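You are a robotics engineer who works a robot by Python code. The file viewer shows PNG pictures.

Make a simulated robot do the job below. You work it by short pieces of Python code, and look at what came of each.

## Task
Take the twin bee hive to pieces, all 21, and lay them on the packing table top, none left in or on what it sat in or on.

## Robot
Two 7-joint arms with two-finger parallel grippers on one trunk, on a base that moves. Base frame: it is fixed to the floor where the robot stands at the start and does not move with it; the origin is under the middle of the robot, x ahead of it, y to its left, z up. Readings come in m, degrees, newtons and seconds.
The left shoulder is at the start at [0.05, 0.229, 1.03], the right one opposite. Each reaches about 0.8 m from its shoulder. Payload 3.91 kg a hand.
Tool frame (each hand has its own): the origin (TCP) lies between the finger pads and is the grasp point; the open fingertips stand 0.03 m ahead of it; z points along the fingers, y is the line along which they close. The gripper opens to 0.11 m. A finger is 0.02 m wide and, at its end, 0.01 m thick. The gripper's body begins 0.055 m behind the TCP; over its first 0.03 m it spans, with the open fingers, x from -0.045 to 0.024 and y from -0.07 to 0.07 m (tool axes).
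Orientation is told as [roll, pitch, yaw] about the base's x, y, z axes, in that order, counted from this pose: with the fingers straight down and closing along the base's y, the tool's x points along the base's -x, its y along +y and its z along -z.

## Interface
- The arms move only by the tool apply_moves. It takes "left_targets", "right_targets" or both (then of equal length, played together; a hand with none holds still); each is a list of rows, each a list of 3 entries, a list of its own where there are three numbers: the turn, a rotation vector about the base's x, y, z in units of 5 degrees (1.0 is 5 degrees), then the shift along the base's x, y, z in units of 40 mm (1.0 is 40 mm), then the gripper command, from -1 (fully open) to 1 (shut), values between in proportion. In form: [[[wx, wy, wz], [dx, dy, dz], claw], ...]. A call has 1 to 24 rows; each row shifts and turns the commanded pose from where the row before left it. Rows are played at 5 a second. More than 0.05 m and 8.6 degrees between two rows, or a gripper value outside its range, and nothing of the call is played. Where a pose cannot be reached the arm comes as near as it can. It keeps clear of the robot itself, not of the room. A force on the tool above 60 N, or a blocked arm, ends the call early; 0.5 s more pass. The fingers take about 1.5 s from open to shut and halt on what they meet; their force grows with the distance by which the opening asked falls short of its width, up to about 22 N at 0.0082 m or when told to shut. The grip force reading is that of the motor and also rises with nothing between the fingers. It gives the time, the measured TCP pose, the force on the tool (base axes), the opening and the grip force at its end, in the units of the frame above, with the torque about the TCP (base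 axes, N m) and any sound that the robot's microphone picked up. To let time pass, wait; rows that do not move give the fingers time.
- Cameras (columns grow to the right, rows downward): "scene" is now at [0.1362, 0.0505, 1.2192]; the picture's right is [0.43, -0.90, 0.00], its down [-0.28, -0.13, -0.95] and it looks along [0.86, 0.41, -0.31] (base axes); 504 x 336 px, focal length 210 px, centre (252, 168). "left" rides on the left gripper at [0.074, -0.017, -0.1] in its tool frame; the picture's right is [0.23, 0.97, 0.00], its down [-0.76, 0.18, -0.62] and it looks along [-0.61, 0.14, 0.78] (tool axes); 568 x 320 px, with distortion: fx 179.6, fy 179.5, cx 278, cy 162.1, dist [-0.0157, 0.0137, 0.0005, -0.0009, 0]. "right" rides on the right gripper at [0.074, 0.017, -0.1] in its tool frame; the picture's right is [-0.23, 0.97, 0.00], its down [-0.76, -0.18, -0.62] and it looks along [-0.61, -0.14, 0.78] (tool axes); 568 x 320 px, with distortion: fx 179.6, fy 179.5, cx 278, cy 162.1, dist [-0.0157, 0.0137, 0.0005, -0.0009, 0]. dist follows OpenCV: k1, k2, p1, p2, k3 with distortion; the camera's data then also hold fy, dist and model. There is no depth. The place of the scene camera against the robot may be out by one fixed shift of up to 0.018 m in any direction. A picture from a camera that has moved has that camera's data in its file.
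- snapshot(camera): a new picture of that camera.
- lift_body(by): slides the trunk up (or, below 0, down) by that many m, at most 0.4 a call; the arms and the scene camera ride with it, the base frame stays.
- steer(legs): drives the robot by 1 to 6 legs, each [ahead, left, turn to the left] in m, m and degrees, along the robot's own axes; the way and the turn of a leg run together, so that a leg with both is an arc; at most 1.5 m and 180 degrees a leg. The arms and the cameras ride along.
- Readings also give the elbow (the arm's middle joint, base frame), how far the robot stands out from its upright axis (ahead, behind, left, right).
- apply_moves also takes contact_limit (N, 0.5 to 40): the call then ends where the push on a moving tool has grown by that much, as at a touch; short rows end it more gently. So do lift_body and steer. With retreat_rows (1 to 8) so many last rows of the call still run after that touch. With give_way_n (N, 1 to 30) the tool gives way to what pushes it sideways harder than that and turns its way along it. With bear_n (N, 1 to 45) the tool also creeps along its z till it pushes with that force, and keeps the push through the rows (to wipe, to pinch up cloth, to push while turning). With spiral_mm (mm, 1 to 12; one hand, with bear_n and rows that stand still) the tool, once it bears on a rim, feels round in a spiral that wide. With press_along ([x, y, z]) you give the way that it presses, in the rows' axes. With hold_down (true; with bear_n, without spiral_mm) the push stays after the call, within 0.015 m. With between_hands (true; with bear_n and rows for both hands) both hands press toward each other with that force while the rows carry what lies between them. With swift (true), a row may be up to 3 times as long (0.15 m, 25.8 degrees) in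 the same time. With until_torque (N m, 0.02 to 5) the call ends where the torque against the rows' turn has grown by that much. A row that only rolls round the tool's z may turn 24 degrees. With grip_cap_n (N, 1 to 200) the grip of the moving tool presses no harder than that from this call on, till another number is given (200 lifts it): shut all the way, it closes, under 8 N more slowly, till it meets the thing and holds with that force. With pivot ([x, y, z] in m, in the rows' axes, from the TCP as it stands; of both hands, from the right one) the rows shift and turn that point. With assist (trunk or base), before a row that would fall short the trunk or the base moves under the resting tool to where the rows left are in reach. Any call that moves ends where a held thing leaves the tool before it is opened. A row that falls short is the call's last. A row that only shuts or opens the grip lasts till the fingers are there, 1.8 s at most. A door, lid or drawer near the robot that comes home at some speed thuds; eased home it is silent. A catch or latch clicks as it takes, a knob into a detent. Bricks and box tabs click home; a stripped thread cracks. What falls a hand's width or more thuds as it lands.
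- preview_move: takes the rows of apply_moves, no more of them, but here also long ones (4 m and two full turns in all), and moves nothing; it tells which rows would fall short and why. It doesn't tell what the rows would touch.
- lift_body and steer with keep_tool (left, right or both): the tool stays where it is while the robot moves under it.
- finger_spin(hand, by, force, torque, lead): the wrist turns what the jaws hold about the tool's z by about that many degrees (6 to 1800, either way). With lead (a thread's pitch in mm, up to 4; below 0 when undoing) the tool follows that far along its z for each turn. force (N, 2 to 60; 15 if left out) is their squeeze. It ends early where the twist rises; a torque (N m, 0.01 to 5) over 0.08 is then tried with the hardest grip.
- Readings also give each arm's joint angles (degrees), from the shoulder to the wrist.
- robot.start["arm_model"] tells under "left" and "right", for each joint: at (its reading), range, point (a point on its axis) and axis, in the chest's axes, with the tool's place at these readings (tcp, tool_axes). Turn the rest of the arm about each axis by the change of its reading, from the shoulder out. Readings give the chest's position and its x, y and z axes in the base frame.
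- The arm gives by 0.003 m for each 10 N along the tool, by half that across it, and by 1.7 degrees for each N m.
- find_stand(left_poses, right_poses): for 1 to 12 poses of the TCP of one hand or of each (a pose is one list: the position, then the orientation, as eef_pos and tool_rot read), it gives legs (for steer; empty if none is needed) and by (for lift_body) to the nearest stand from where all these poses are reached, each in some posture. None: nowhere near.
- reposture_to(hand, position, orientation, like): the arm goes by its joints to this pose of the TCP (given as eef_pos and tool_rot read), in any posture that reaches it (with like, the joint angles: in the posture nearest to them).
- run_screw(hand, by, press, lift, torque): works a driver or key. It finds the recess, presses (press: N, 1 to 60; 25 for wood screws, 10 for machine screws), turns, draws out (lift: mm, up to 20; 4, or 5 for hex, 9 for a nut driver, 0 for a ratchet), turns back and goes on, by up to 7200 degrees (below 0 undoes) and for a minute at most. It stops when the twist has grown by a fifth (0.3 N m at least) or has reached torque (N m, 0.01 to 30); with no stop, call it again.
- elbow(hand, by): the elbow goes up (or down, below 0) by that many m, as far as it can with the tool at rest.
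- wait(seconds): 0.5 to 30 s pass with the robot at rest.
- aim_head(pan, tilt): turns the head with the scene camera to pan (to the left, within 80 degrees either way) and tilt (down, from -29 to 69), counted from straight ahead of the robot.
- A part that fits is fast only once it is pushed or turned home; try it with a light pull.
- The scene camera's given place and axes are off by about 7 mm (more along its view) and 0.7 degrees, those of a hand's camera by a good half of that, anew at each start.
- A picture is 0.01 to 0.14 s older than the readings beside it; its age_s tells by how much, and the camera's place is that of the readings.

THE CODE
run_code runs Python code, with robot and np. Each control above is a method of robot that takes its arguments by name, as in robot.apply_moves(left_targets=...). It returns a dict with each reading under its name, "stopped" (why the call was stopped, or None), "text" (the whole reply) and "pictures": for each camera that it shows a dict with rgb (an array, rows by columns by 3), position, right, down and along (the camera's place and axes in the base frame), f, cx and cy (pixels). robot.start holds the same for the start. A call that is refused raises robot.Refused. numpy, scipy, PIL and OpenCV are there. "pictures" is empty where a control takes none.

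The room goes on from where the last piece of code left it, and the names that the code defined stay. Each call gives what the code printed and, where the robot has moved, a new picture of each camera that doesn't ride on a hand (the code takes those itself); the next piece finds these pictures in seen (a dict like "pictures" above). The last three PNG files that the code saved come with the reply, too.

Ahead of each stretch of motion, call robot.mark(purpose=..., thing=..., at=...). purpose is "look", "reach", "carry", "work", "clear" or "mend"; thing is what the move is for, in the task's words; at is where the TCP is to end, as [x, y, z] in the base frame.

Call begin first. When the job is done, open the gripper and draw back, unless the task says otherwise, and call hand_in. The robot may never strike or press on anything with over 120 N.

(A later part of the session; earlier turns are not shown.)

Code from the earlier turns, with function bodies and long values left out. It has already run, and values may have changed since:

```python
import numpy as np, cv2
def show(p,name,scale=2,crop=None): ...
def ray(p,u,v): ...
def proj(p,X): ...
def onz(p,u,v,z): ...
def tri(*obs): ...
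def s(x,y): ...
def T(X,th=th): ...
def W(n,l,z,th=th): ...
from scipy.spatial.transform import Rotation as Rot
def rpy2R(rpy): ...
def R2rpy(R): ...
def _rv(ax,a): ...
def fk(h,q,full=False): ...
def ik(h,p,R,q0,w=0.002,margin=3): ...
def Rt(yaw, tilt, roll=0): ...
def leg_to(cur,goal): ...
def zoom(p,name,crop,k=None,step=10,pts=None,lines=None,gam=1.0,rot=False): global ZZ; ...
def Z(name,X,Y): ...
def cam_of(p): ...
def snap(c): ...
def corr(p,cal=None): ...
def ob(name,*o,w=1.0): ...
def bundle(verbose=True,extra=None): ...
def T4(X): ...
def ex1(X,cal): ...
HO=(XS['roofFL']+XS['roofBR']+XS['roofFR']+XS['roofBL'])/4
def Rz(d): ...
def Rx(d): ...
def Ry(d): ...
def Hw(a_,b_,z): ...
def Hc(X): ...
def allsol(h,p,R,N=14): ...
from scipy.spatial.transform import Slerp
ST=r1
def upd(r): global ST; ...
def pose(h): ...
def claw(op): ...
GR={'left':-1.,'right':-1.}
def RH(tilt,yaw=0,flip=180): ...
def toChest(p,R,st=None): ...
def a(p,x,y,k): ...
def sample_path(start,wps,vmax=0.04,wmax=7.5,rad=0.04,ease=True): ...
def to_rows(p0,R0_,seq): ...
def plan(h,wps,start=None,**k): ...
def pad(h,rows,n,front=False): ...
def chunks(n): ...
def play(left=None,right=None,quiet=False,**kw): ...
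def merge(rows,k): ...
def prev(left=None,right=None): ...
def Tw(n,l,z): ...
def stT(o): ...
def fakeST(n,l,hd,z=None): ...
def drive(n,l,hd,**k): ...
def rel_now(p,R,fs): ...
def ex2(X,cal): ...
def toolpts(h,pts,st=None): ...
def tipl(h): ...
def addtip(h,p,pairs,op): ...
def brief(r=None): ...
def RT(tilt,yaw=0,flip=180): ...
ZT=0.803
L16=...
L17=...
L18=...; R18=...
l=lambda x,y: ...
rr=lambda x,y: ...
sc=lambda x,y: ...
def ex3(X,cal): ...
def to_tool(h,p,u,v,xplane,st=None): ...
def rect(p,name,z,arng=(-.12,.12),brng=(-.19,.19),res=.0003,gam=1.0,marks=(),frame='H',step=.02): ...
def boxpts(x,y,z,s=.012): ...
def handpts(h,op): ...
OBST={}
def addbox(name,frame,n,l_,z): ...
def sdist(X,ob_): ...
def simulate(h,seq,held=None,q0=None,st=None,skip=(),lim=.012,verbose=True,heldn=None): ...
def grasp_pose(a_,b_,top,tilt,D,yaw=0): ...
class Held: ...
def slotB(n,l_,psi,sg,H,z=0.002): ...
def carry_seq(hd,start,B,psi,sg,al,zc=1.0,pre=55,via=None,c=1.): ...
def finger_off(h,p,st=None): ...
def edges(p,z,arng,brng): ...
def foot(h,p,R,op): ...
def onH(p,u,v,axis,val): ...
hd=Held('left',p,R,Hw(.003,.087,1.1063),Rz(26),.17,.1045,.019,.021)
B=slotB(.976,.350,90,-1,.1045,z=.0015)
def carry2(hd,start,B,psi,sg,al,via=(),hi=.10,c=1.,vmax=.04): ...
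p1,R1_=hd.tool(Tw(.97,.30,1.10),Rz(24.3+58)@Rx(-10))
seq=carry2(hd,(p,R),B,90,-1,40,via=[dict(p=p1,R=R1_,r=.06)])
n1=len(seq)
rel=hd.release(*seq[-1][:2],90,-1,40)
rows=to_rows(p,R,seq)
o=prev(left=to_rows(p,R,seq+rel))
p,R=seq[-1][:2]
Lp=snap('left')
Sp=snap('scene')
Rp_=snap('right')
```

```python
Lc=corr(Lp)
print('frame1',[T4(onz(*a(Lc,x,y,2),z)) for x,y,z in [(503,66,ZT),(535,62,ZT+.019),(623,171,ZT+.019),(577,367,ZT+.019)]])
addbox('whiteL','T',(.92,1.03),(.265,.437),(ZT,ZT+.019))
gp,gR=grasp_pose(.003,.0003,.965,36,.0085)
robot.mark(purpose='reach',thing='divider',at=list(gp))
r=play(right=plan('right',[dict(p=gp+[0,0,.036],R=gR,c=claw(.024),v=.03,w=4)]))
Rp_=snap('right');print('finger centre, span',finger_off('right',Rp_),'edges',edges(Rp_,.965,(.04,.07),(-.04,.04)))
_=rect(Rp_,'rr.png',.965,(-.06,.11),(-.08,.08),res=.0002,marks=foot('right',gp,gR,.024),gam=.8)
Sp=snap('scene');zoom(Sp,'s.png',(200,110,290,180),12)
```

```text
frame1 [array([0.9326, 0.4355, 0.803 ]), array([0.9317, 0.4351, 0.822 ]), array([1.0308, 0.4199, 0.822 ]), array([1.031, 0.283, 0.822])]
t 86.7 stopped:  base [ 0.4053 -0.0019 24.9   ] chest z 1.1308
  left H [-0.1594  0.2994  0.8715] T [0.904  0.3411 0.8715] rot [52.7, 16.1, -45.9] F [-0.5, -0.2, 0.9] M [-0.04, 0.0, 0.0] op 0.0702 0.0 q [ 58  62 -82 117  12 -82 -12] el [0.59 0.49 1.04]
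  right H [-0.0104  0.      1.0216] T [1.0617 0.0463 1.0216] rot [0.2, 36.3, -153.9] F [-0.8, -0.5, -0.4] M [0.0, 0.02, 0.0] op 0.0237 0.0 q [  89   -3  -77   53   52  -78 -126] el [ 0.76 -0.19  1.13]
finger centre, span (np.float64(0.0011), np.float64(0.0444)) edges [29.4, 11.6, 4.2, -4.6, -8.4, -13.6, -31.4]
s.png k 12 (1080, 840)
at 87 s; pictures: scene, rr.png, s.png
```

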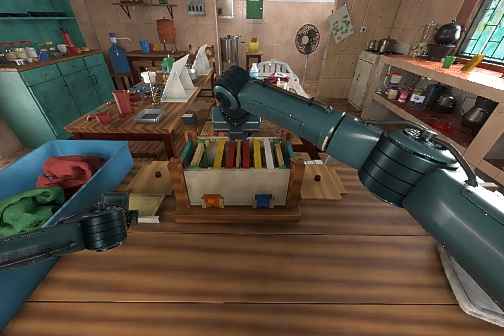

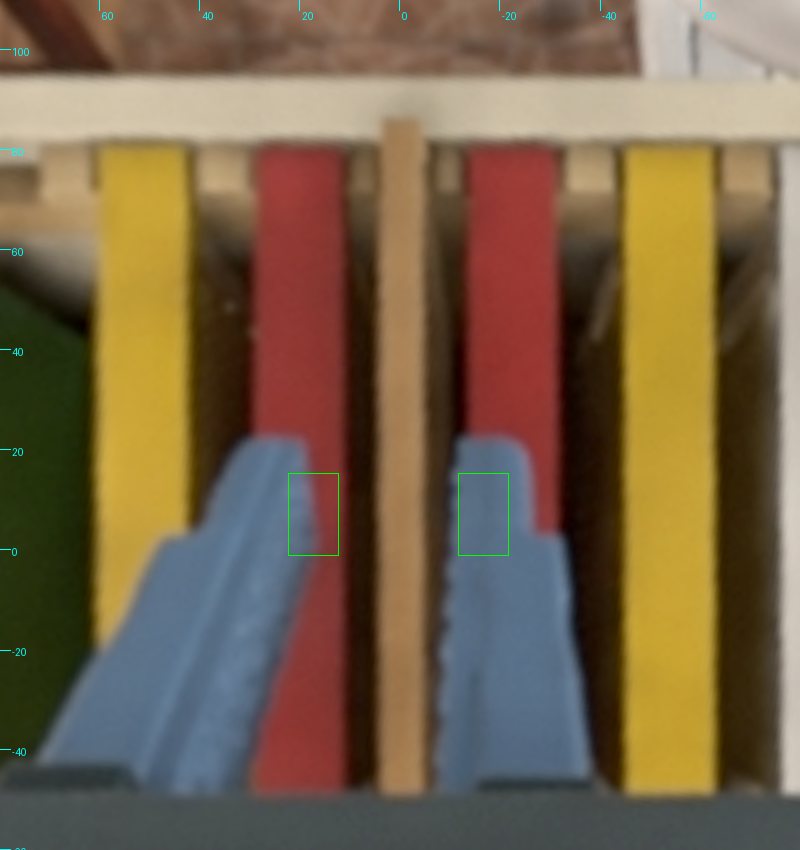

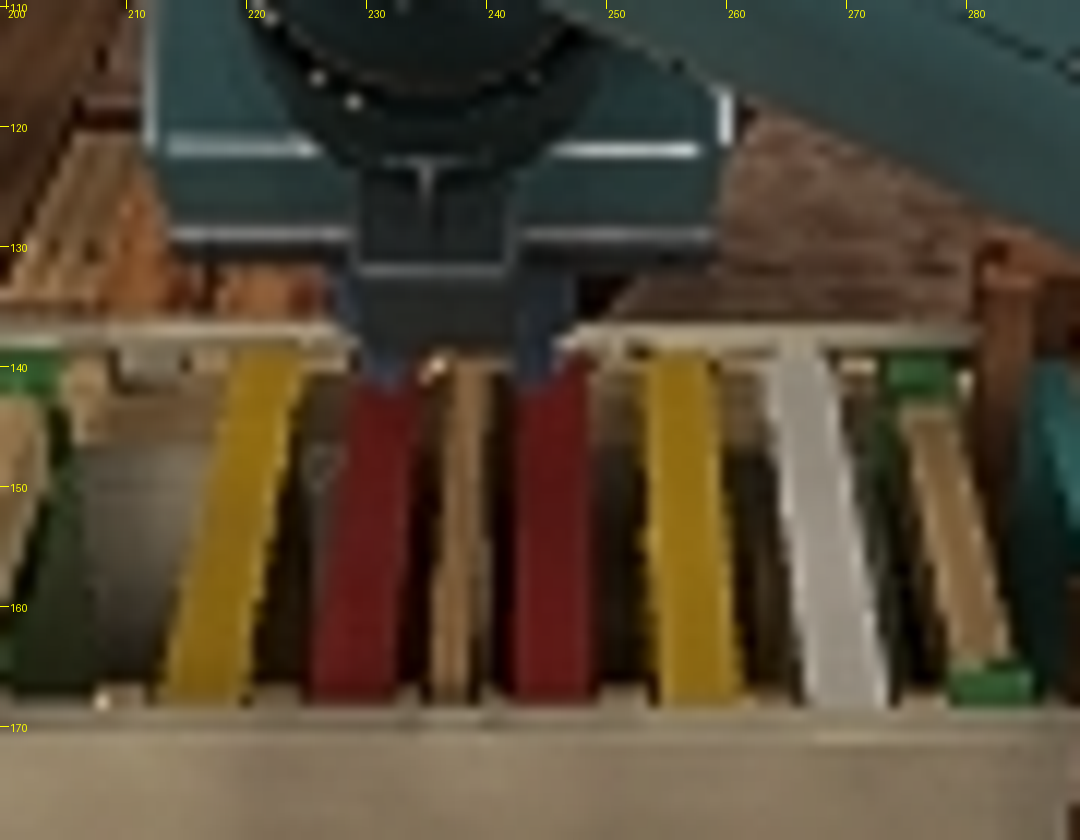

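```python
gp,gR=grasp_pose(.003,.0008,.965,36,.0095)
r=play(right=plan('right',[dict(p=gp+[0,0,.012],R=gR,v=.012,c=claw(.02))],ease=False),quiet=True)
r=play(right=plan('right',[dict(p=gp,R=gR,v=.003)],ease=False),contact_limit=2.5)
r=play(right=[[[0,0,0],[0,0,0],1.0]])
Rp0=snap('right');zoom(Rp0,'right.png',(170,0,400,230),4)
```

```text
STOPPED stopped in row 5 (right hand): the force on the tool changed by as much as was asked; the commanded pose now lies on the row's line, as far along as the tool got
t 89.3 stopped: stopped in row 5 (right hand): the force on the tool changed base [ 0.4053 -0.0019 24.9   ] chest z 1.1308
  left H [-0.1595  0.2995  0.8714] T [0.9039 0.3412 0.8714] rot [52.7, 16.1, -45.9] F [-1.0, -0.2, 0.8] M [0.02, -0.01, 0.02] op 0.0702 0.0 q [ 58  62 -82 117  12 -82 -12] el [0.59 0.49 1.04]
  right H [-0.0113  0.0003  0.9878] T [1.0609 0.0466 0.9878] rot [0.1, 35.7, -154.0] F [0.3, -0.4, 1.4] M [0.02, 0.02, -0.02] op 0.0196 0.1 q [  86   -3  -78   53   50  -76 -124] el [ 0.77 -0.19  1.11]
t 90.1 stopped:  base [ 0.4053 -0.0019 24.9   ] chest z 1.1308
  left H [-0.1594  0.2996  0.8715] T [0.9039 0.3413 0.8715] rot [52.7, 16.1, -45.9] F [0.4, -0.8, -0.1] M [0.01, 0.0, 0.0] op 0.0702 0.1 q [ 58  62 -82 117  12 -82 -12] el [0.59 0.49 1.04]
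  right H [-0.0113  0.0005  0.9877] T [1.0608 0.0467 0.9877] rot [0.1, 35.7, -154.0] F [-0.1, 0.8, 0.0] M [-0.01, 0.05, 0.02] op 0.0071 21.9 q [  86   -3  -78   53   50  -76 -124] el [ 0.77 -0.19  1.11]
right.png k 4 (920, 920)
at 90 s; pictures: scene, right.png
```

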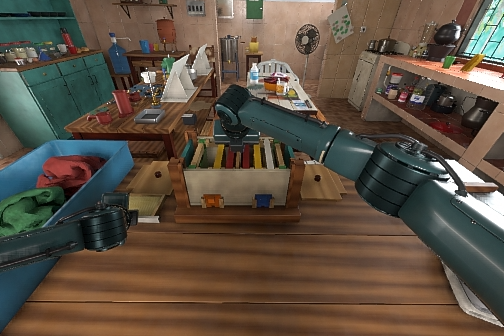

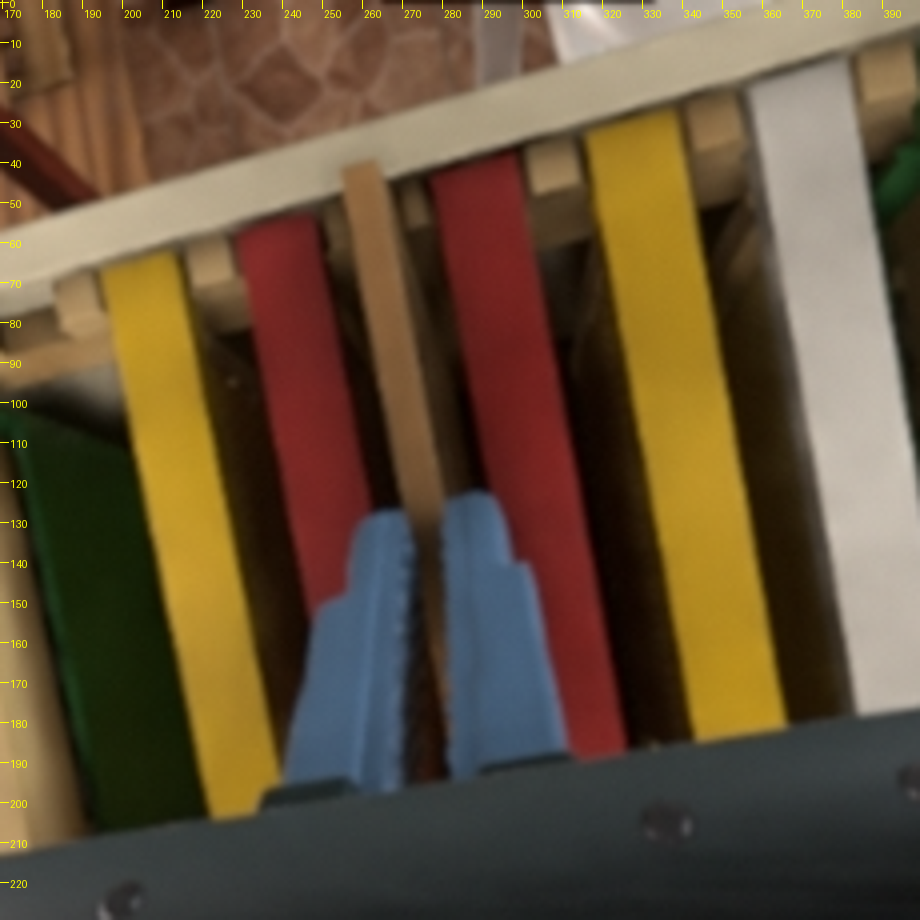

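```python
robot.mark(purpose='carry',thing='divider',at=list(Tw(1.13,-.43,.91)))
p,R=pose('right');G0=(p.copy(),R.copy())
rows=plan('right',[dict(p=p+[0,0,.02],v=.008,r=.004),dict(p=p+[0,0,.15],v=.022)]);o=prev(right=rows)
if 'every row is in reach' in o['text']:
    r=play(right=rows)
    Sp=snap('scene');Rp_=snap('right');zoom(Sp,'s.png',(190,70,290,180),9);zoom(Rp_,'right.png',(170,0,400,230),4)
```

```text
10 rows: every row is in reach
t 92.6 stopped:  base [ 0.4053 -0.0019 24.9   ] chest z 1.1308
  left H [-0.1594  0.2994  0.8715] T [0.904  0.3411 0.8715] rot [52.7, 16.1, -45.9] F [1.0, -0.8, 0.1] M [0.03, -0.02, -0.03] op 0.0702 0.1 q [ 58  62 -82 117  12 -82 -12] el [0.59 0.49 1.04]
  right H [-0.0117  0.0012  1.1372] T [1.0604 0.0474 1.1372] rot [0.1, 36.0, -153.9] F [0.0, 0.1, -1.0] M [0.0, 0.01, 0.01] op 0.0071 22.4 q [ 100   -8  -70   42   56  -85 -134] el [ 0.76 -0.16  1.19]
s.png k 9 (900, 990)
right.png k 4 (920, 920)
at 93 s; pictures: scene, s.png, right.png
```

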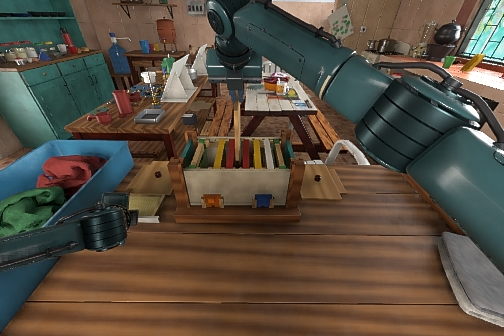

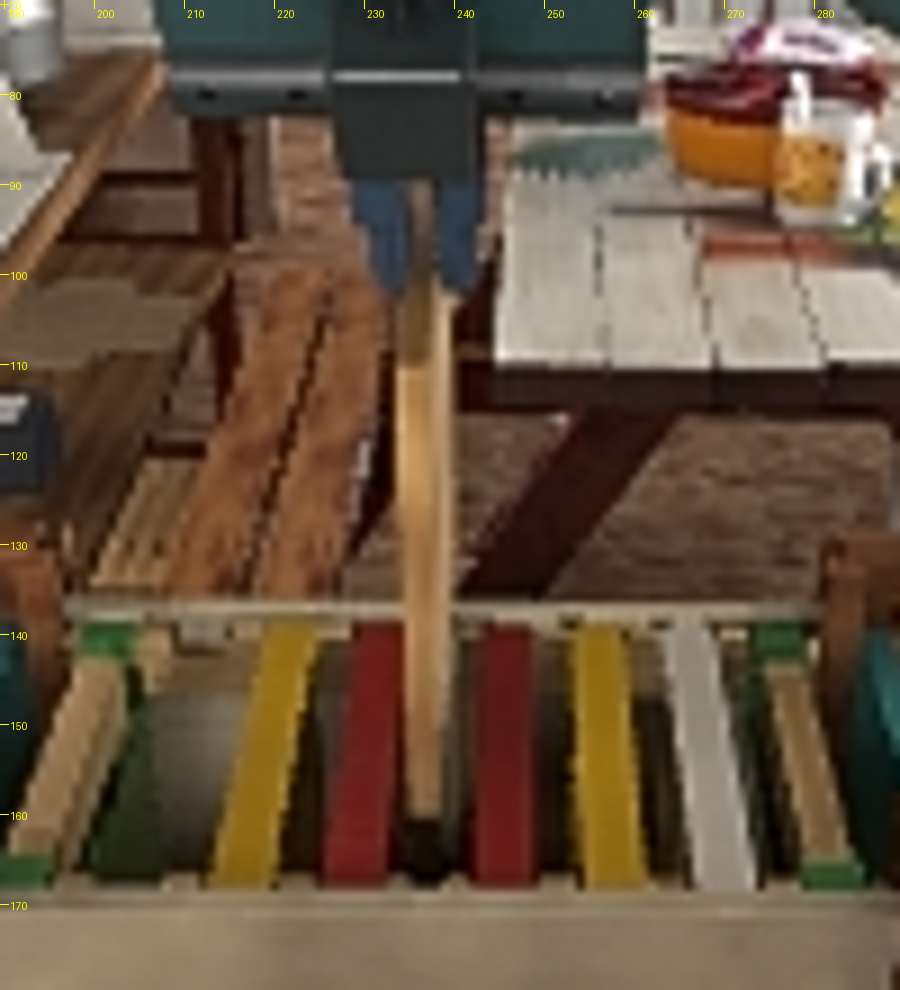

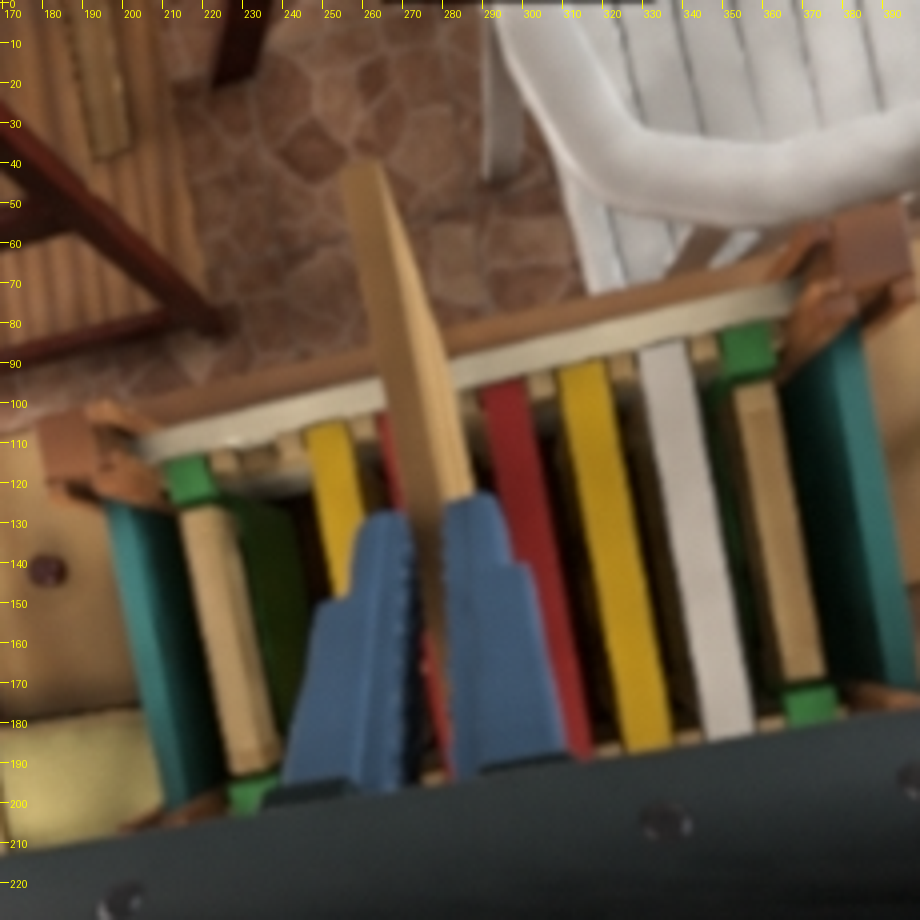

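```python
top=onH(*Z('s.png',413,366),0,-.082);bot=onH(*Z('s.png',422,820),0,-.082);print(top,bot,top[2]-bot[2])
p,R=pose('right')
Hd=float(top[2]-bot[2])
hd=Held('right',p,R,Hw(.003,.0012,1.1165),Rz(26),.17,Hd,.009,.009)
B=slotB(1.165,-.44,-90,1,Hd,z=.002)
via=[dict(p=hd.tool(Tw(1.05,-.04,1.15),Rz(24.3-8))[0],R=hd.tool(Tw(1.05,-.04,1.15),Rz(24.3-8))[1],r=.03)]
p1,R1_=hd.tool(Tw(1.02,-.28,1.14),Rz(24.3-48)@Rx(12));via.append(dict(p=p1,R=R1_,r=.06))
def carry2(hd,start,B,psi,sg,al,via=(),hi=.10,c=1.,vmax=.04,al1=68,off=(0,0,0)):
    p,R=start
    pa,Ra=hd.lean(B,psi,sg,al1);pa=pa+[0,0,hi]+np.array(off)
    pb,Rb=hd.lean(B,psi,sg,al+4);pb=pb+[0,0,.025]
    pc,Rc=hd.lean(B,psi,sg,al)
    return sample_path((p,R,c),list(via)+[dict(p=pa,R=Ra,r=.06),dict(p=pb,R=Rb,v=.028,r=.012),dict(p=pc,R=Rc,v=.011)],vmax=vmax)
seq=carry2(hd,(p,R),B,-90,1,36,via=via,al1=55,off=Tw(-.04,0,0),vmax=.035);n1=len(seq)
rel=hd.release(*seq[-1][:2],-90,1,36,opend=.075,back=.018)
_=simulate('right',seq+rel,hd.pts(),heldn=n1,lim=.015)
rows=to_rows(p,R,seq);o=prev(right=to_rows(p,R,seq+rel))
```

```text
[-0.082   0.0004  1.1151] [-0.082   0.0012  0.9805] 0.13459999999999994
35 poses; unreachable [] 
 close: {('held', 'table'): (0.002, 23), ('finger', 'table'): (0.0035, 32)} 
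 qmin [  61.   -5.  -71.   46.    7. -106. -132.] qmax [101.  42. -65.  82.  56. -59. -26.] qend [ 61.  42. -71.  68.   8. -65. -27.]
35 rows: every row is in reach
at 93 s; pictures: scene
```

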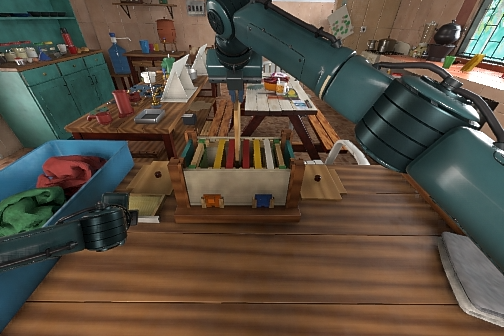

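```python
r=play(right=rows)
Rp_=snap('right');Sp=snap('scene');show(Rp_,'right.png',2);zoom(Sp,'s.png',(290,120,470,240),7)
```

```text
t 97.7 stopped:  base [ 0.4053 -0.0019 24.9   ] chest z 1.1303
  left H [-0.1593  0.2995  0.8715] T [0.904  0.3412 0.8715] rot [52.7, 16.1, -45.9] F [-0.1, 0.0, 0.3] M [0.02, 0.02, 0.0] op 0.0702 0.0 q [ 58  62 -82 118  12 -82 -12] el [0.6  0.49 1.04]
  right H [ 0.0254 -0.4734  0.9007] T [ 1.1115 -0.4258  0.9007] rot [-59.7, 20.3, 84.0] F [0.4, -0.6, -0.8] M [-0.04, 0.07, 0.02] op 0.0071 21.3 q [ 67  36 -72  58  11 -62 -31] el [ 0.7  -0.4   1.03]
s.png k 7 (1260, 840)
at 98 s; pictures: scene, right.png, s.png
```

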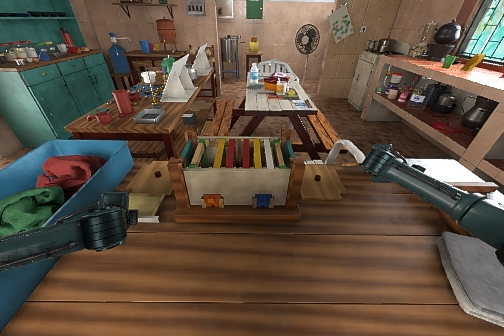

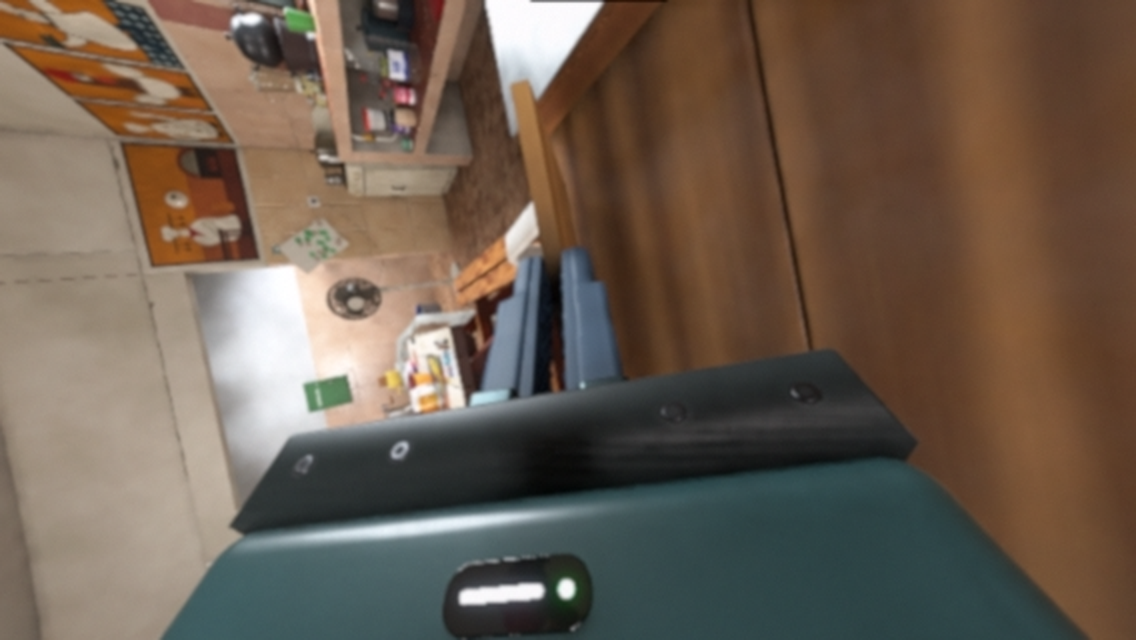

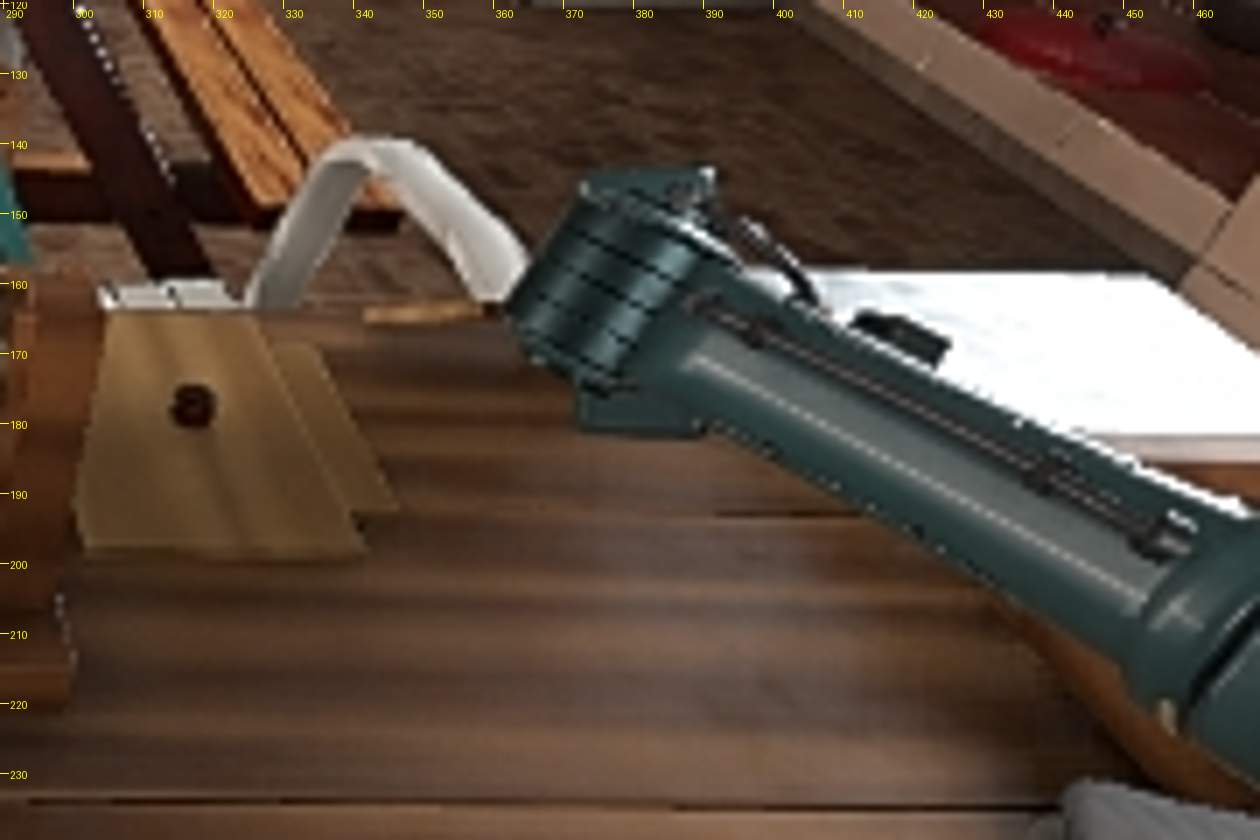

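```python
def back_seq(h,start,gp,gR,op,psi,sg,up=.04,mid=None,midyaw=None):
    """from the end of a release up and round to above a grasp"""
    p,R,c=start;sl=Slerp([0,1],Rot.from_matrix([R,gR]));pg=gp+[0,0,up]
    m=np.array(mid) if mid is not None else np.r_[(p[:2]*.75+pg[:2]*.25),max(pg[2]+.03,1.04)]
    return sample_path(start,[dict(p=p+[0,0,.05],R=sl(.06).as_matrix(),r=.03,v=.03),dict(p=m,R=sl(.45).as_matrix(),r=.07,c=claw(op)),dict(p=pg+[0,0,.022],R=sl(.96).as_matrix(),r=.02),dict(p=pg,R=gR,v=.016,c=claw(op))],ease=False,wmax=8.2)
def ok(w,bad,allow=('table',),lim=.006):
    return not bad and all(d>=lim or (k[1] in allow and d>-.001) for k,(d,i) in w.items())
addbox('divider','T',(1.095,1.236),(-.527,-.353),(ZT,ZT+.01))
gp,gR=grasp_pose(.002,-.157,.962,25,.022)
bk=back_seq('right',rel[-1],gp,gR,.024,-90,1,mid=Tw(1.02,-.33,1.04))
qs,w,bad=simulate('right',bk,q0=ST['right_joint angles'],lim=.02)
p,R=seq[-1][:2];rows=to_rows(p,R,rel+bk);o=prev(right=rows)
if 'every row is in reach' in o['text'] and ok(w,bad):
    robot.mark(purpose='clear',thing='divider',at=list(rel[-1][0]))
    r=play(right=to_rows(p,R,rel),quiet=True);print(r['text'].split('head pan')[1])
    robot.mark(purpose='reach',thing='right end wall',at=list(gp))
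    r=play(right=to_rows(*rel[-1][:2],bk))
    Rp_=snap('right');print('finger centre, span',finger_off('right',Rp_),'edges',edges(Rp_,.962,(.035,.06),(-.18,-.11)))
    _=rect(Rp_,'rr.png',.962,(-.06,.11),(-.22,-.06),res=.0002,marks=foot('right',gp,gR,.024),gam=.8)
    Sp=snap('scene');show(Rp_,'right.png',2)
```

```text
15 poses; unreachable [] 
 close: {('finger', 'hivebody'): (0.017, 14)} 
 qmin [  65.   17.  -78.   60.   12.  -82. -139.] qmax [ 91.  54. -72.  96.  67. -66. -32.] qend [  90.   17.  -78.   60.   67.  -81. -139.]
26 rows: every row is in reach
, tilt: [0.1, 36.0]
t 104.1 stopped:  base [ 0.4053 -0.0019 24.9   ] chest z 1.1344
  left H [-0.1594  0.2994  0.8715] T [0.904  0.3411 0.8715] rot [52.7, 16.1, -45.9] F [0.7, -0.5, 0.5] M [0.01, 0.0, -0.05] op 0.0702 0.0 q [ 58  62 -82 117  12 -82 -12] el [0.59 0.49 1.05]
  right H [-0.0042 -0.1559  1.0107] T [ 1.0726 -0.1094  1.0107] rot [0.0, 24.9, -153.8] F [-0.1, 0.2, 0.0] M [-0.02, -0.01, 0.0] op 0.0245 0.1 q [  89   17  -77   59   66  -81 -140] el [ 0.76 -0.3   1.13]
finger centre, span (np.float64(0.0032), np.float64(0.0453)) edges [-116.4, -131.0, -151.0, -163.0, -168.4, -177.4]
at 104 s; pictures: scene, rr.png, right.png
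```

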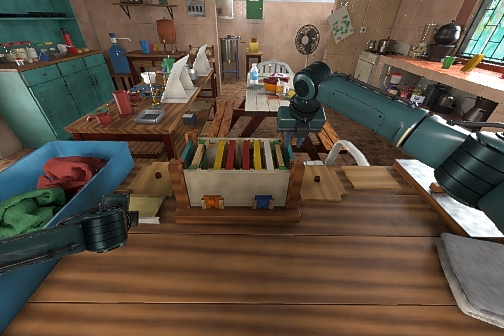

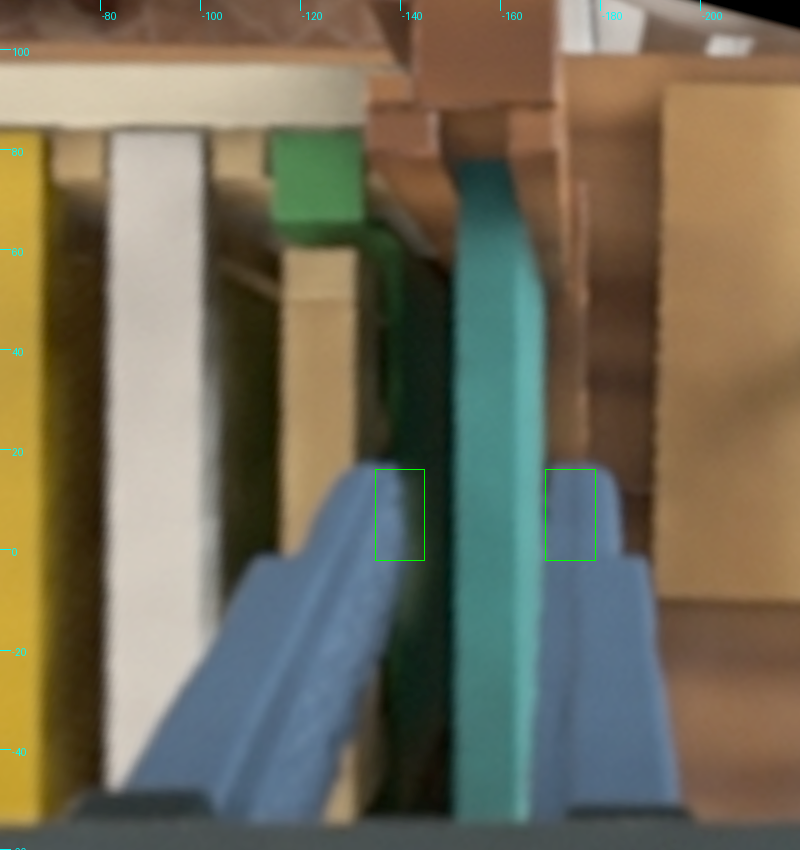

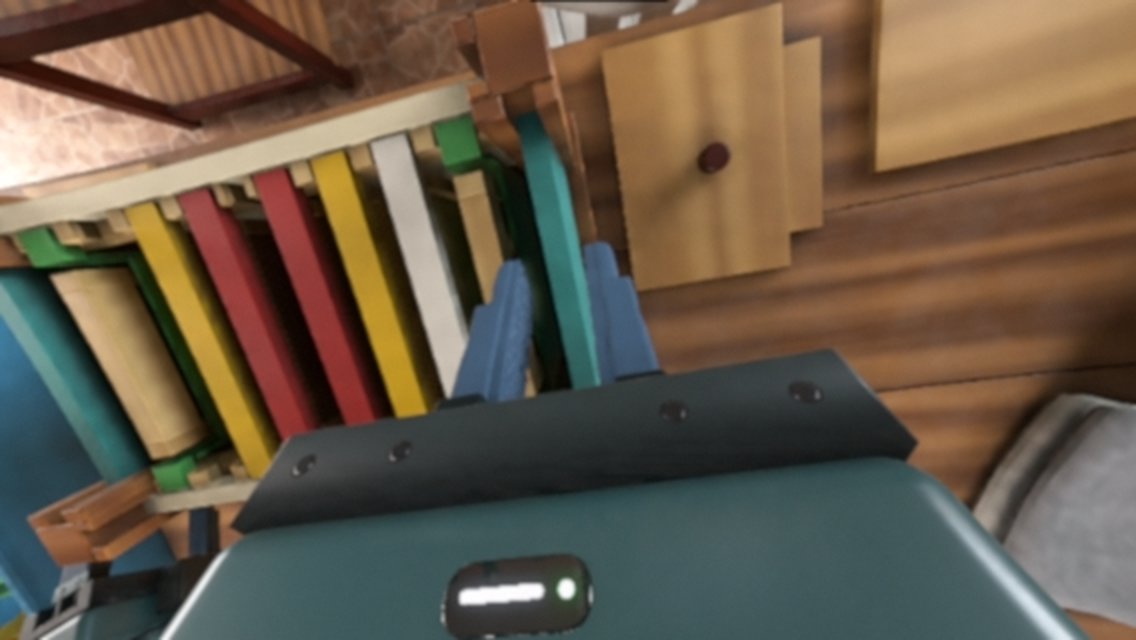

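```python
o=robot.snapshot(camera='right');print(o.keys());print(o['text'][:600])
p,R=pose('right');pp=o['pictures']['right'];print(R.T@(pp['position']-p),R.T@pp['along'],R.T@pp['right'],R.T@(Rp_['position']-p))
p2,R2_=pose('left');pl=snap('left');print(R2_.T@(pl['position']-p2),R2_.T@pl['along'],R2_.T@pl['right'])
print('divider',[T4(onz(*a(corr(Rp_),x,y,2),ZT+.009)) for x,y in [(878,168),(1136,117),(884,0)]])
```

```text
dict_keys(['stopped', 'text', 'taken', 'pictures'])
taken
[ 0.07360303  0.01854185 -0.10188093] [-0.60709467 -0.13977803  0.78220174] [-0.22796354  0.97372133 -0.0028453 ] [ 0.07360303  0.01854185 -0.10188093]
[ 0.07487207 -0.01762382 -0.10117517] [-0.6089653   0.14179478  0.78045122] [0.22841707 0.9735959  0.00126715]
divider [array([ 1.1075, -0.3546,  0.812 ]), array([ 1.105 , -0.5048,  0.812 ]), array([ 1.2181, -0.3535,  0.812 ])]
at 104 s; pictures: none, as the robot has not moved
```

```python
print(Lp['position'],pl['position'],Lp['along'],pl['along'])
print('cmd left',rel and T4(Tw(0,0,0)))
print(R18['position'],L18['position'],L17['position'],L16['position'])
CT={'left':(np.array([.074,-.017,-.1]),),'right':(np.array([.074,.017,-.1]),)}
def cam_tcp(h,p):
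    R=pose(h)[1];return p['position']-R@CT[h][0]
print('right cmd',Hc(bk[-1][0]),'from cam',Hc(cam_tcp('right',Rp_)),'reading',Hc(pose('right')[0]))
```

```text
[0.577  0.6616 0.9382] [0.5771 0.6617 0.9377] [ 0.8455  0.1437 -0.5142] [ 0.8452  0.1434 -0.5149]
cmd left [0. 0. 0.]
[0.9727 0.3341 1.2049] [0.8484 0.5876 1.2131] [0.8482 0.5879 1.213 ] [0.8483 0.5879 1.213 ]
right cmd [-0.0057 -0.157   1.0114] from cam [-0.0053 -0.1574  1.0122] reading [-0.0042 -0.1559  1.0107]
at 104 s; pictures: none, as the robot has not moved
```

```python
def camtool(h):
    s_=1 if h=='left' else -1
    al=np.array([-.6067,s_*.1420,.782]);ri=np.array([s_*.2275,.9738,0]);al/=np.linalg.norm(al);ri-=al*(al@ri);ri/=np.linalg.norm(ri)
    return np.array([.0738,-s_*.0165,-.1004]),np.array([ri,np.cross(al,ri),al]).T
def campose(p):
    t,Bt=camtool(p['cam']);B_=np.array([p['right'],p['down'],p['along']]).T;U,_,Vt=np.linalg.svd(B_);R=U@Vt@Bt.T
    return p['position']-R@t,R
PIC={}
def pose(h):
    PIC[h]=snap(h);p,R=campose(PIC[h])
    assert np.linalg.norm(p-ST[h+'_eef_pos'])<.006,(p,ST[h+'_eef_pos'])
    return p,R
def finger_off(h,p):
    pc=corr(p);P_,R=campose(p);o=ST[h+'_opening']/2
    ys=np.arange(-o-.02,o+.02,.0001);out=[]
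    for z in(.006,.011,.016):
        X=P_+np.stack([ys*0+.009,ys,ys*0+z],1)@R.T;uv=proj(pc,X).astype(np.float32)
        c=cv2.remap(p['rgb'].astype(np.float32),uv[None,:,0],uv[None,:,1],cv2.INTER_LINEAR)[0]
        bl=(c[:,2]-c[:,0])/(c.sum(1)+30);m=bl>.5*np.percentile(bl,90)
        i=np.where(m)[0];out.append((ys[i[0]],ys[i[-1]]))
    out=np.array(out);return float(out.mean().round(4)),float((out[:,1]-out[:,0]).mean().round(4))
p,R=pose('right');print(Hc(p),R2rpy(R),finger_off('right',PIC['right']))
FO={'left':-.0011,'right':finger_off('right',PIC['right'])[0]}
def descend(h,gp,gR,free=.024,lim=4,close=True,op=None):
    p,R=pose(h);c=GR[h] if op is None else claw(op)
    m=gp+[0,0,free]
    if p[2]>m[2]+.003 or np.linalg.norm(p[:2]-m[:2])>.001:
        m[2]=min(m[2],p[2]);play(**{h:to_rows(p,R,sample_path((p,R,GR[h]),[dict(p=m,R=gR,v=.012,c=c)],ease=False))},quiet=True);p,R=m,gR
    r=play(**{h:to_rows(p,R,sample_path((p,R,GR[h]),[dict(p=gp,R=gR,v=.005)],ease=False))},contact_limit=lim,quiet=close)
    if r['stopped']:brief();return False
    if close:play(**{h:[[[0,0,0],[0,0,0],1.0]]})
    return True
gp,gR=grasp_pose(.001,-.157+FO['right'],.962,25,.022)
if descend('right',gp,gR):
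    p,R=pose('right');G0=(p.copy(),R.copy());print(Hc(p));zoom(PIC['right'],'right.png',(170,0,400,230),4)
```

```text
[-0.005  -0.1582  1.0119] [   0.16711946   24.87459201 -153.81869225] (0.0007, 0.0455)
t 107.1 stopped:  base [ 0.4053 -0.0019 24.9   ] chest z 1.1265
  left H [-0.1594  0.2993  0.8716] T [0.9039 0.341  0.8716] rot [52.7, 16.1, -45.9] F [-0.5, -0.4, 1.0] M [0.02, 0.0, -0.01] op 0.0702 0.1 q [ 59  62 -82 118  13 -82 -13] el [0.59 0.5  1.04]
  right H [-0.0059 -0.1549  0.9704] T [ 1.0708 -0.1085  0.9704] rot [0.0, 25.0, -154.0] F [1.6, -2.2, 0.3] M [-0.01, -0.01, -0.04] op 0.0114 21.9 q [  86   17  -78   61   64  -79 -138] el [ 0.76 -0.3   1.11]
[-0.0074 -0.157   0.9709]
right.png k 4 (920, 920)
at 107 s; pictures: scene, right.png
```

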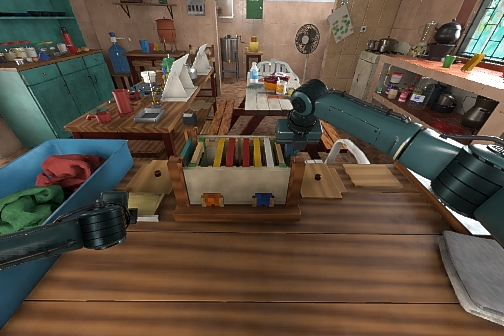

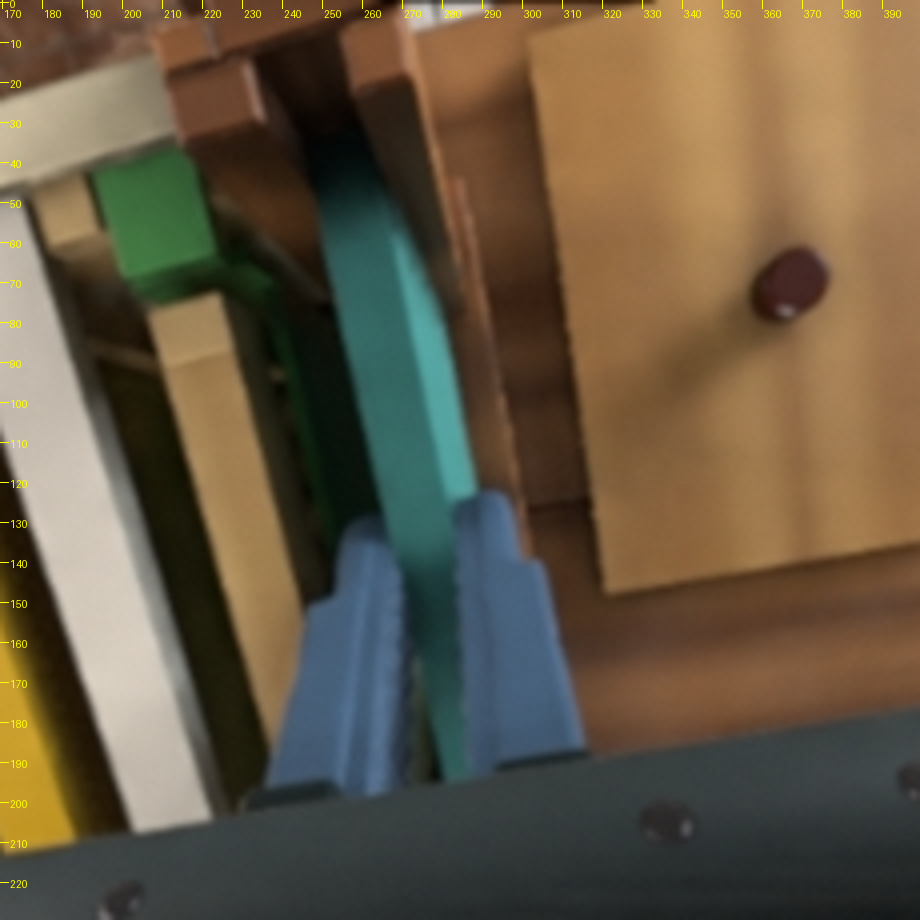

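```python
def liftout(h,dz,shift=(0,0,0),first=.015,lim=8,v=.026):
    p,R=pose(h)
    rows=to_rows(p,R,sample_path((p,R,1.),[dict(p=p+shift+[0,0,first],v=.005)],ease=False))
    rows2=to_rows(p+shift+[0,0,first],R,sample_path((p+shift+[0,0,first],R,1.),[dict(p=p+shift+[0,0,dz],v=v)]))
    o=prev(**{h:rows+rows2})
    if 'every row is in reach' not in o['text']:return False
    r=play(**{h:rows},contact_limit=lim,quiet=True);print('F',r[h+'_wrist_force'])
    if r['stopped'] or r[h+'_wrist_force'][2]<-6:brief();return False
    r=play(**{h:rows2});return not r['stopped']
robot.mark(purpose='carry',thing='right end wall',at=list(Tw(.99,-.43,.9)))
if liftout('right',.172,shift=Hw(0,-.0006,0)-Hw(0,0,0)):
    Sp=snap('scene');zoom(Sp,'s.png',(250,60,340,180),8);p,R=pose('right');zoom(PIC['right'],'right.png',(170,0,400,230),4)
```

```text
12 rows: every row is in reach
F [-0.3, -0.5, -1.4]
t 110.2 stopped:  base [ 0.4053 -0.0019 24.9   ] chest z 1.1265
  left H [-0.1593  0.2995  0.8714] T [0.904  0.3412 0.8714] rot [52.7, 16.1, -45.9] F [-0.4, 0.7, -0.2] M [-0.02, 0.01, -0.02] op 0.0702 0.0 q [ 59  62 -82 118  13 -83 -13] el [0.59 0.5  1.04]
  right H [-0.0043 -0.1552  1.1426] T [ 1.0725 -0.1087  1.1426] rot [-0.2, 25.0, -153.8] F [0.4, 0.6, -1.3] M [0.01, 0.01, 0.03] op 0.0114 22.0 q [ 102   10  -71   45   70  -93 -148] el [ 0.76 -0.26  1.19]
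s.png k 8 (720, 960)
right.png k 4 (920, 920)
at 110 s; pictures: scene, s.png, right.png
```

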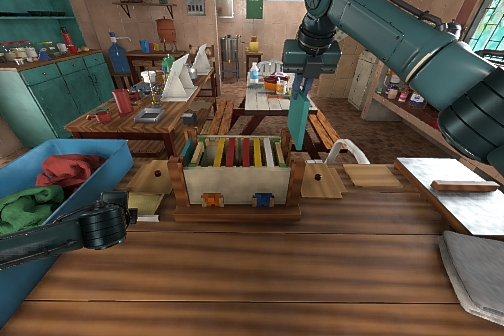

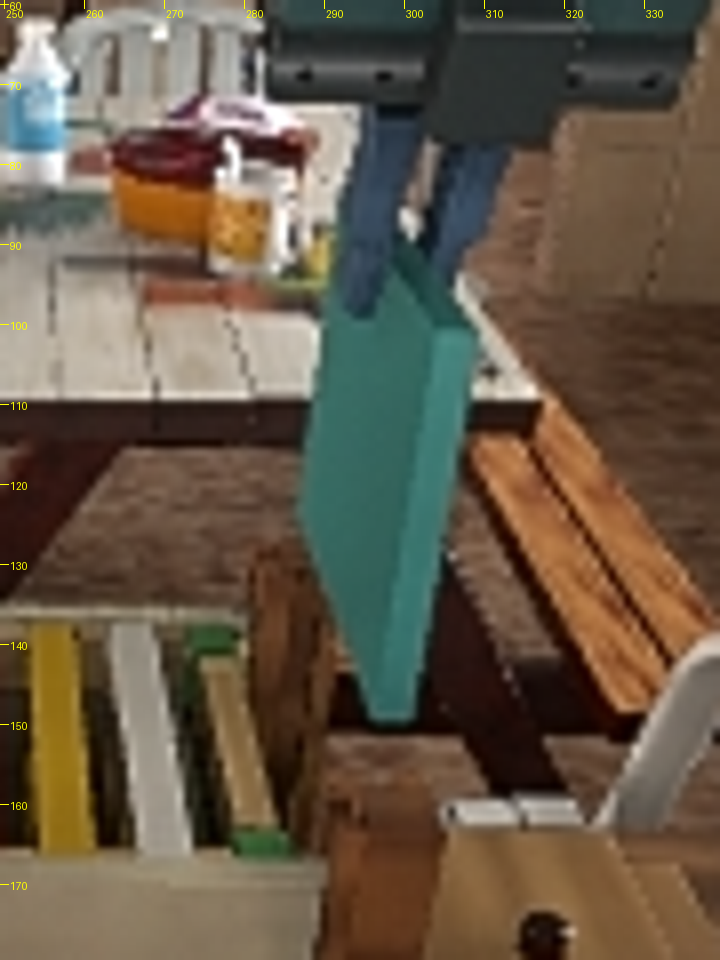

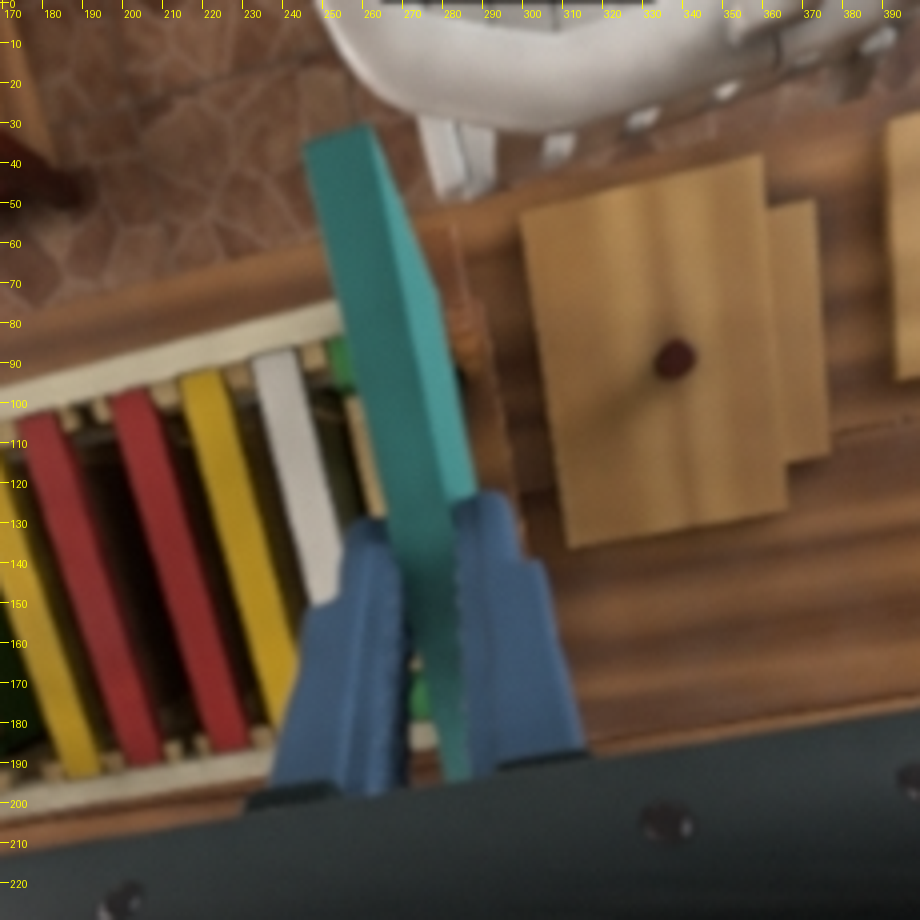

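```python
top=onH(*Z('s.png',457,331),0,-.0755);bot=onH(*Z('s.png',392,723),0,-.0755);print(top,bot,top[2]-bot[2],Hc(p))
print(onH(*Z('s.png',437,331),1,-.151),onH(*Z('s.png',372,723),1,-.151),onH(*Z('s.png',299,510),1,-.151))
He=float(top[2]-bot[2])
OBST['divider']=None;addbox('divider','T',(1.105,1.241),(-.525,-.353),(ZT,ZT+.009))
def lay(h,hd,n,l_,psi,sg,al=40,via=(),go=True,hi=.10,al1=62,off=(0,0,0),opend=.07,back=.024,z=.002,skip=(),lim=.008,vmax=.04,thing=None,clear=.003):
    global seq,rel
    p,R=pose(h);B=slotB(n,l_,psi,sg,hd.H,z=z)
    seq=carry2(hd,(p,R),B,psi,sg,al,via=via,al1=al1,off=off,hi=hi,vmax=vmax);n1=len(seq)
    rel=hd.release(*seq[-1][:2],psi,sg,al,opend=opend,back=back,clear=clear)
    qs,w,bad=simulate(h,seq+rel,hd.pts(),heldn=n1,lim=.015,skip=skip)
    o=prev(**{h:to_rows(p,R,seq+rel)})
    good='every row is in reach' in o['text'] and ok(w,bad,lim=lim)
    if not(good and go):print('NOT RUN',good);return False
    if thing:robot.mark(purpose='carry',thing=thing,at=list(seq[-1][0]))
    r=play(**{h:to_rows(p,R,seq)});p,R=pose(h);print('off target',(T4(p)-T4(seq[-1][0])).round(4))
    return not r['stopped']
def letgo(h,thing):
    robot.mark(purpose='clear',thing=thing,at=list(rel[-1][0]))
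    r=play(**{h:to_rows(*seq[-1][:2],rel)},quiet=True);print('release:',r['stopped'],r[h+'_wrist_force'],r['text'].split('head pan')[1].split('\n')[1:])
    return not r['stopped']
def viaP(hd,n,l_,ztop,yaw,lean=0,r=.06):
    p1,R1=hd.tool(Tw(n,l_,ztop),Rz(24.3+yaw)@Rx(lean));return dict(p=p1,R=R1,r=r)
hd=Held('right',p,R,Hw(.0015,Hc(p)[1],top[2]),Rz(26),.155,He,.0125,.022)
if lay('right',hd,1.022,-.44,-90,1,via=[viaP(hd,1.01,-.29,1.13,-42,10)],thing='right end wall'):
    show(PIC['right'],'right.png',1.5)
```

```text
[-0.0755 -0.1566  1.1311] [-0.0755 -0.1575  1.0057] 0.12539999999999996 [-0.0065 -0.1568  1.1428]
[-0.0756 -0.151   1.131 ] [-0.0758 -0.151   1.0058] [ 0.0802 -0.151   1.0097]
31 poses; unreachable [] 
 close: {('held', 'table'): (0.002, 20), ('held', 'divider'): (0.0125, 20), ('finger', 'table'): (0.0036, 28)} 
 qmin [  54.   13.  -74.   50.   16. -102. -144.] qmax [101.  70. -68. 106.  69. -62. -21.] qend [ 54.  70. -74. 106.  17. -65. -21.]
31 rows: every row is in reach
t 114.9 stopped:  base [ 0.4053 -0.0019 24.9   ] chest z 1.1292
  left H [-0.1593  0.2995  0.8715] T [0.904  0.3412 0.8715] rot [52.7, 16.1, -45.9] F [-0.8, 0.4, -0.3] M [0.0, -0.01, 0.0] op 0.0702 0.0 q [ 58  62 -82 118  13 -82 -12] el [0.6  0.49 1.04]
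  right H [-0.1013 -0.4752  0.8965] T [ 0.985  -0.4315  0.8965] rot [-53.0, 15.7, 94.7] F [0.3, 0.3, -1.1] M [-0.02, 0.07, 0.01] op 0.0114 22.0 q [ 61  64 -75  98  21 -64 -27] el [ 0.6  -0.5   1.06]
off target [ 0.0003 -0.0002 -0.0014]
at 115 s; pictures: scene, right.png
```

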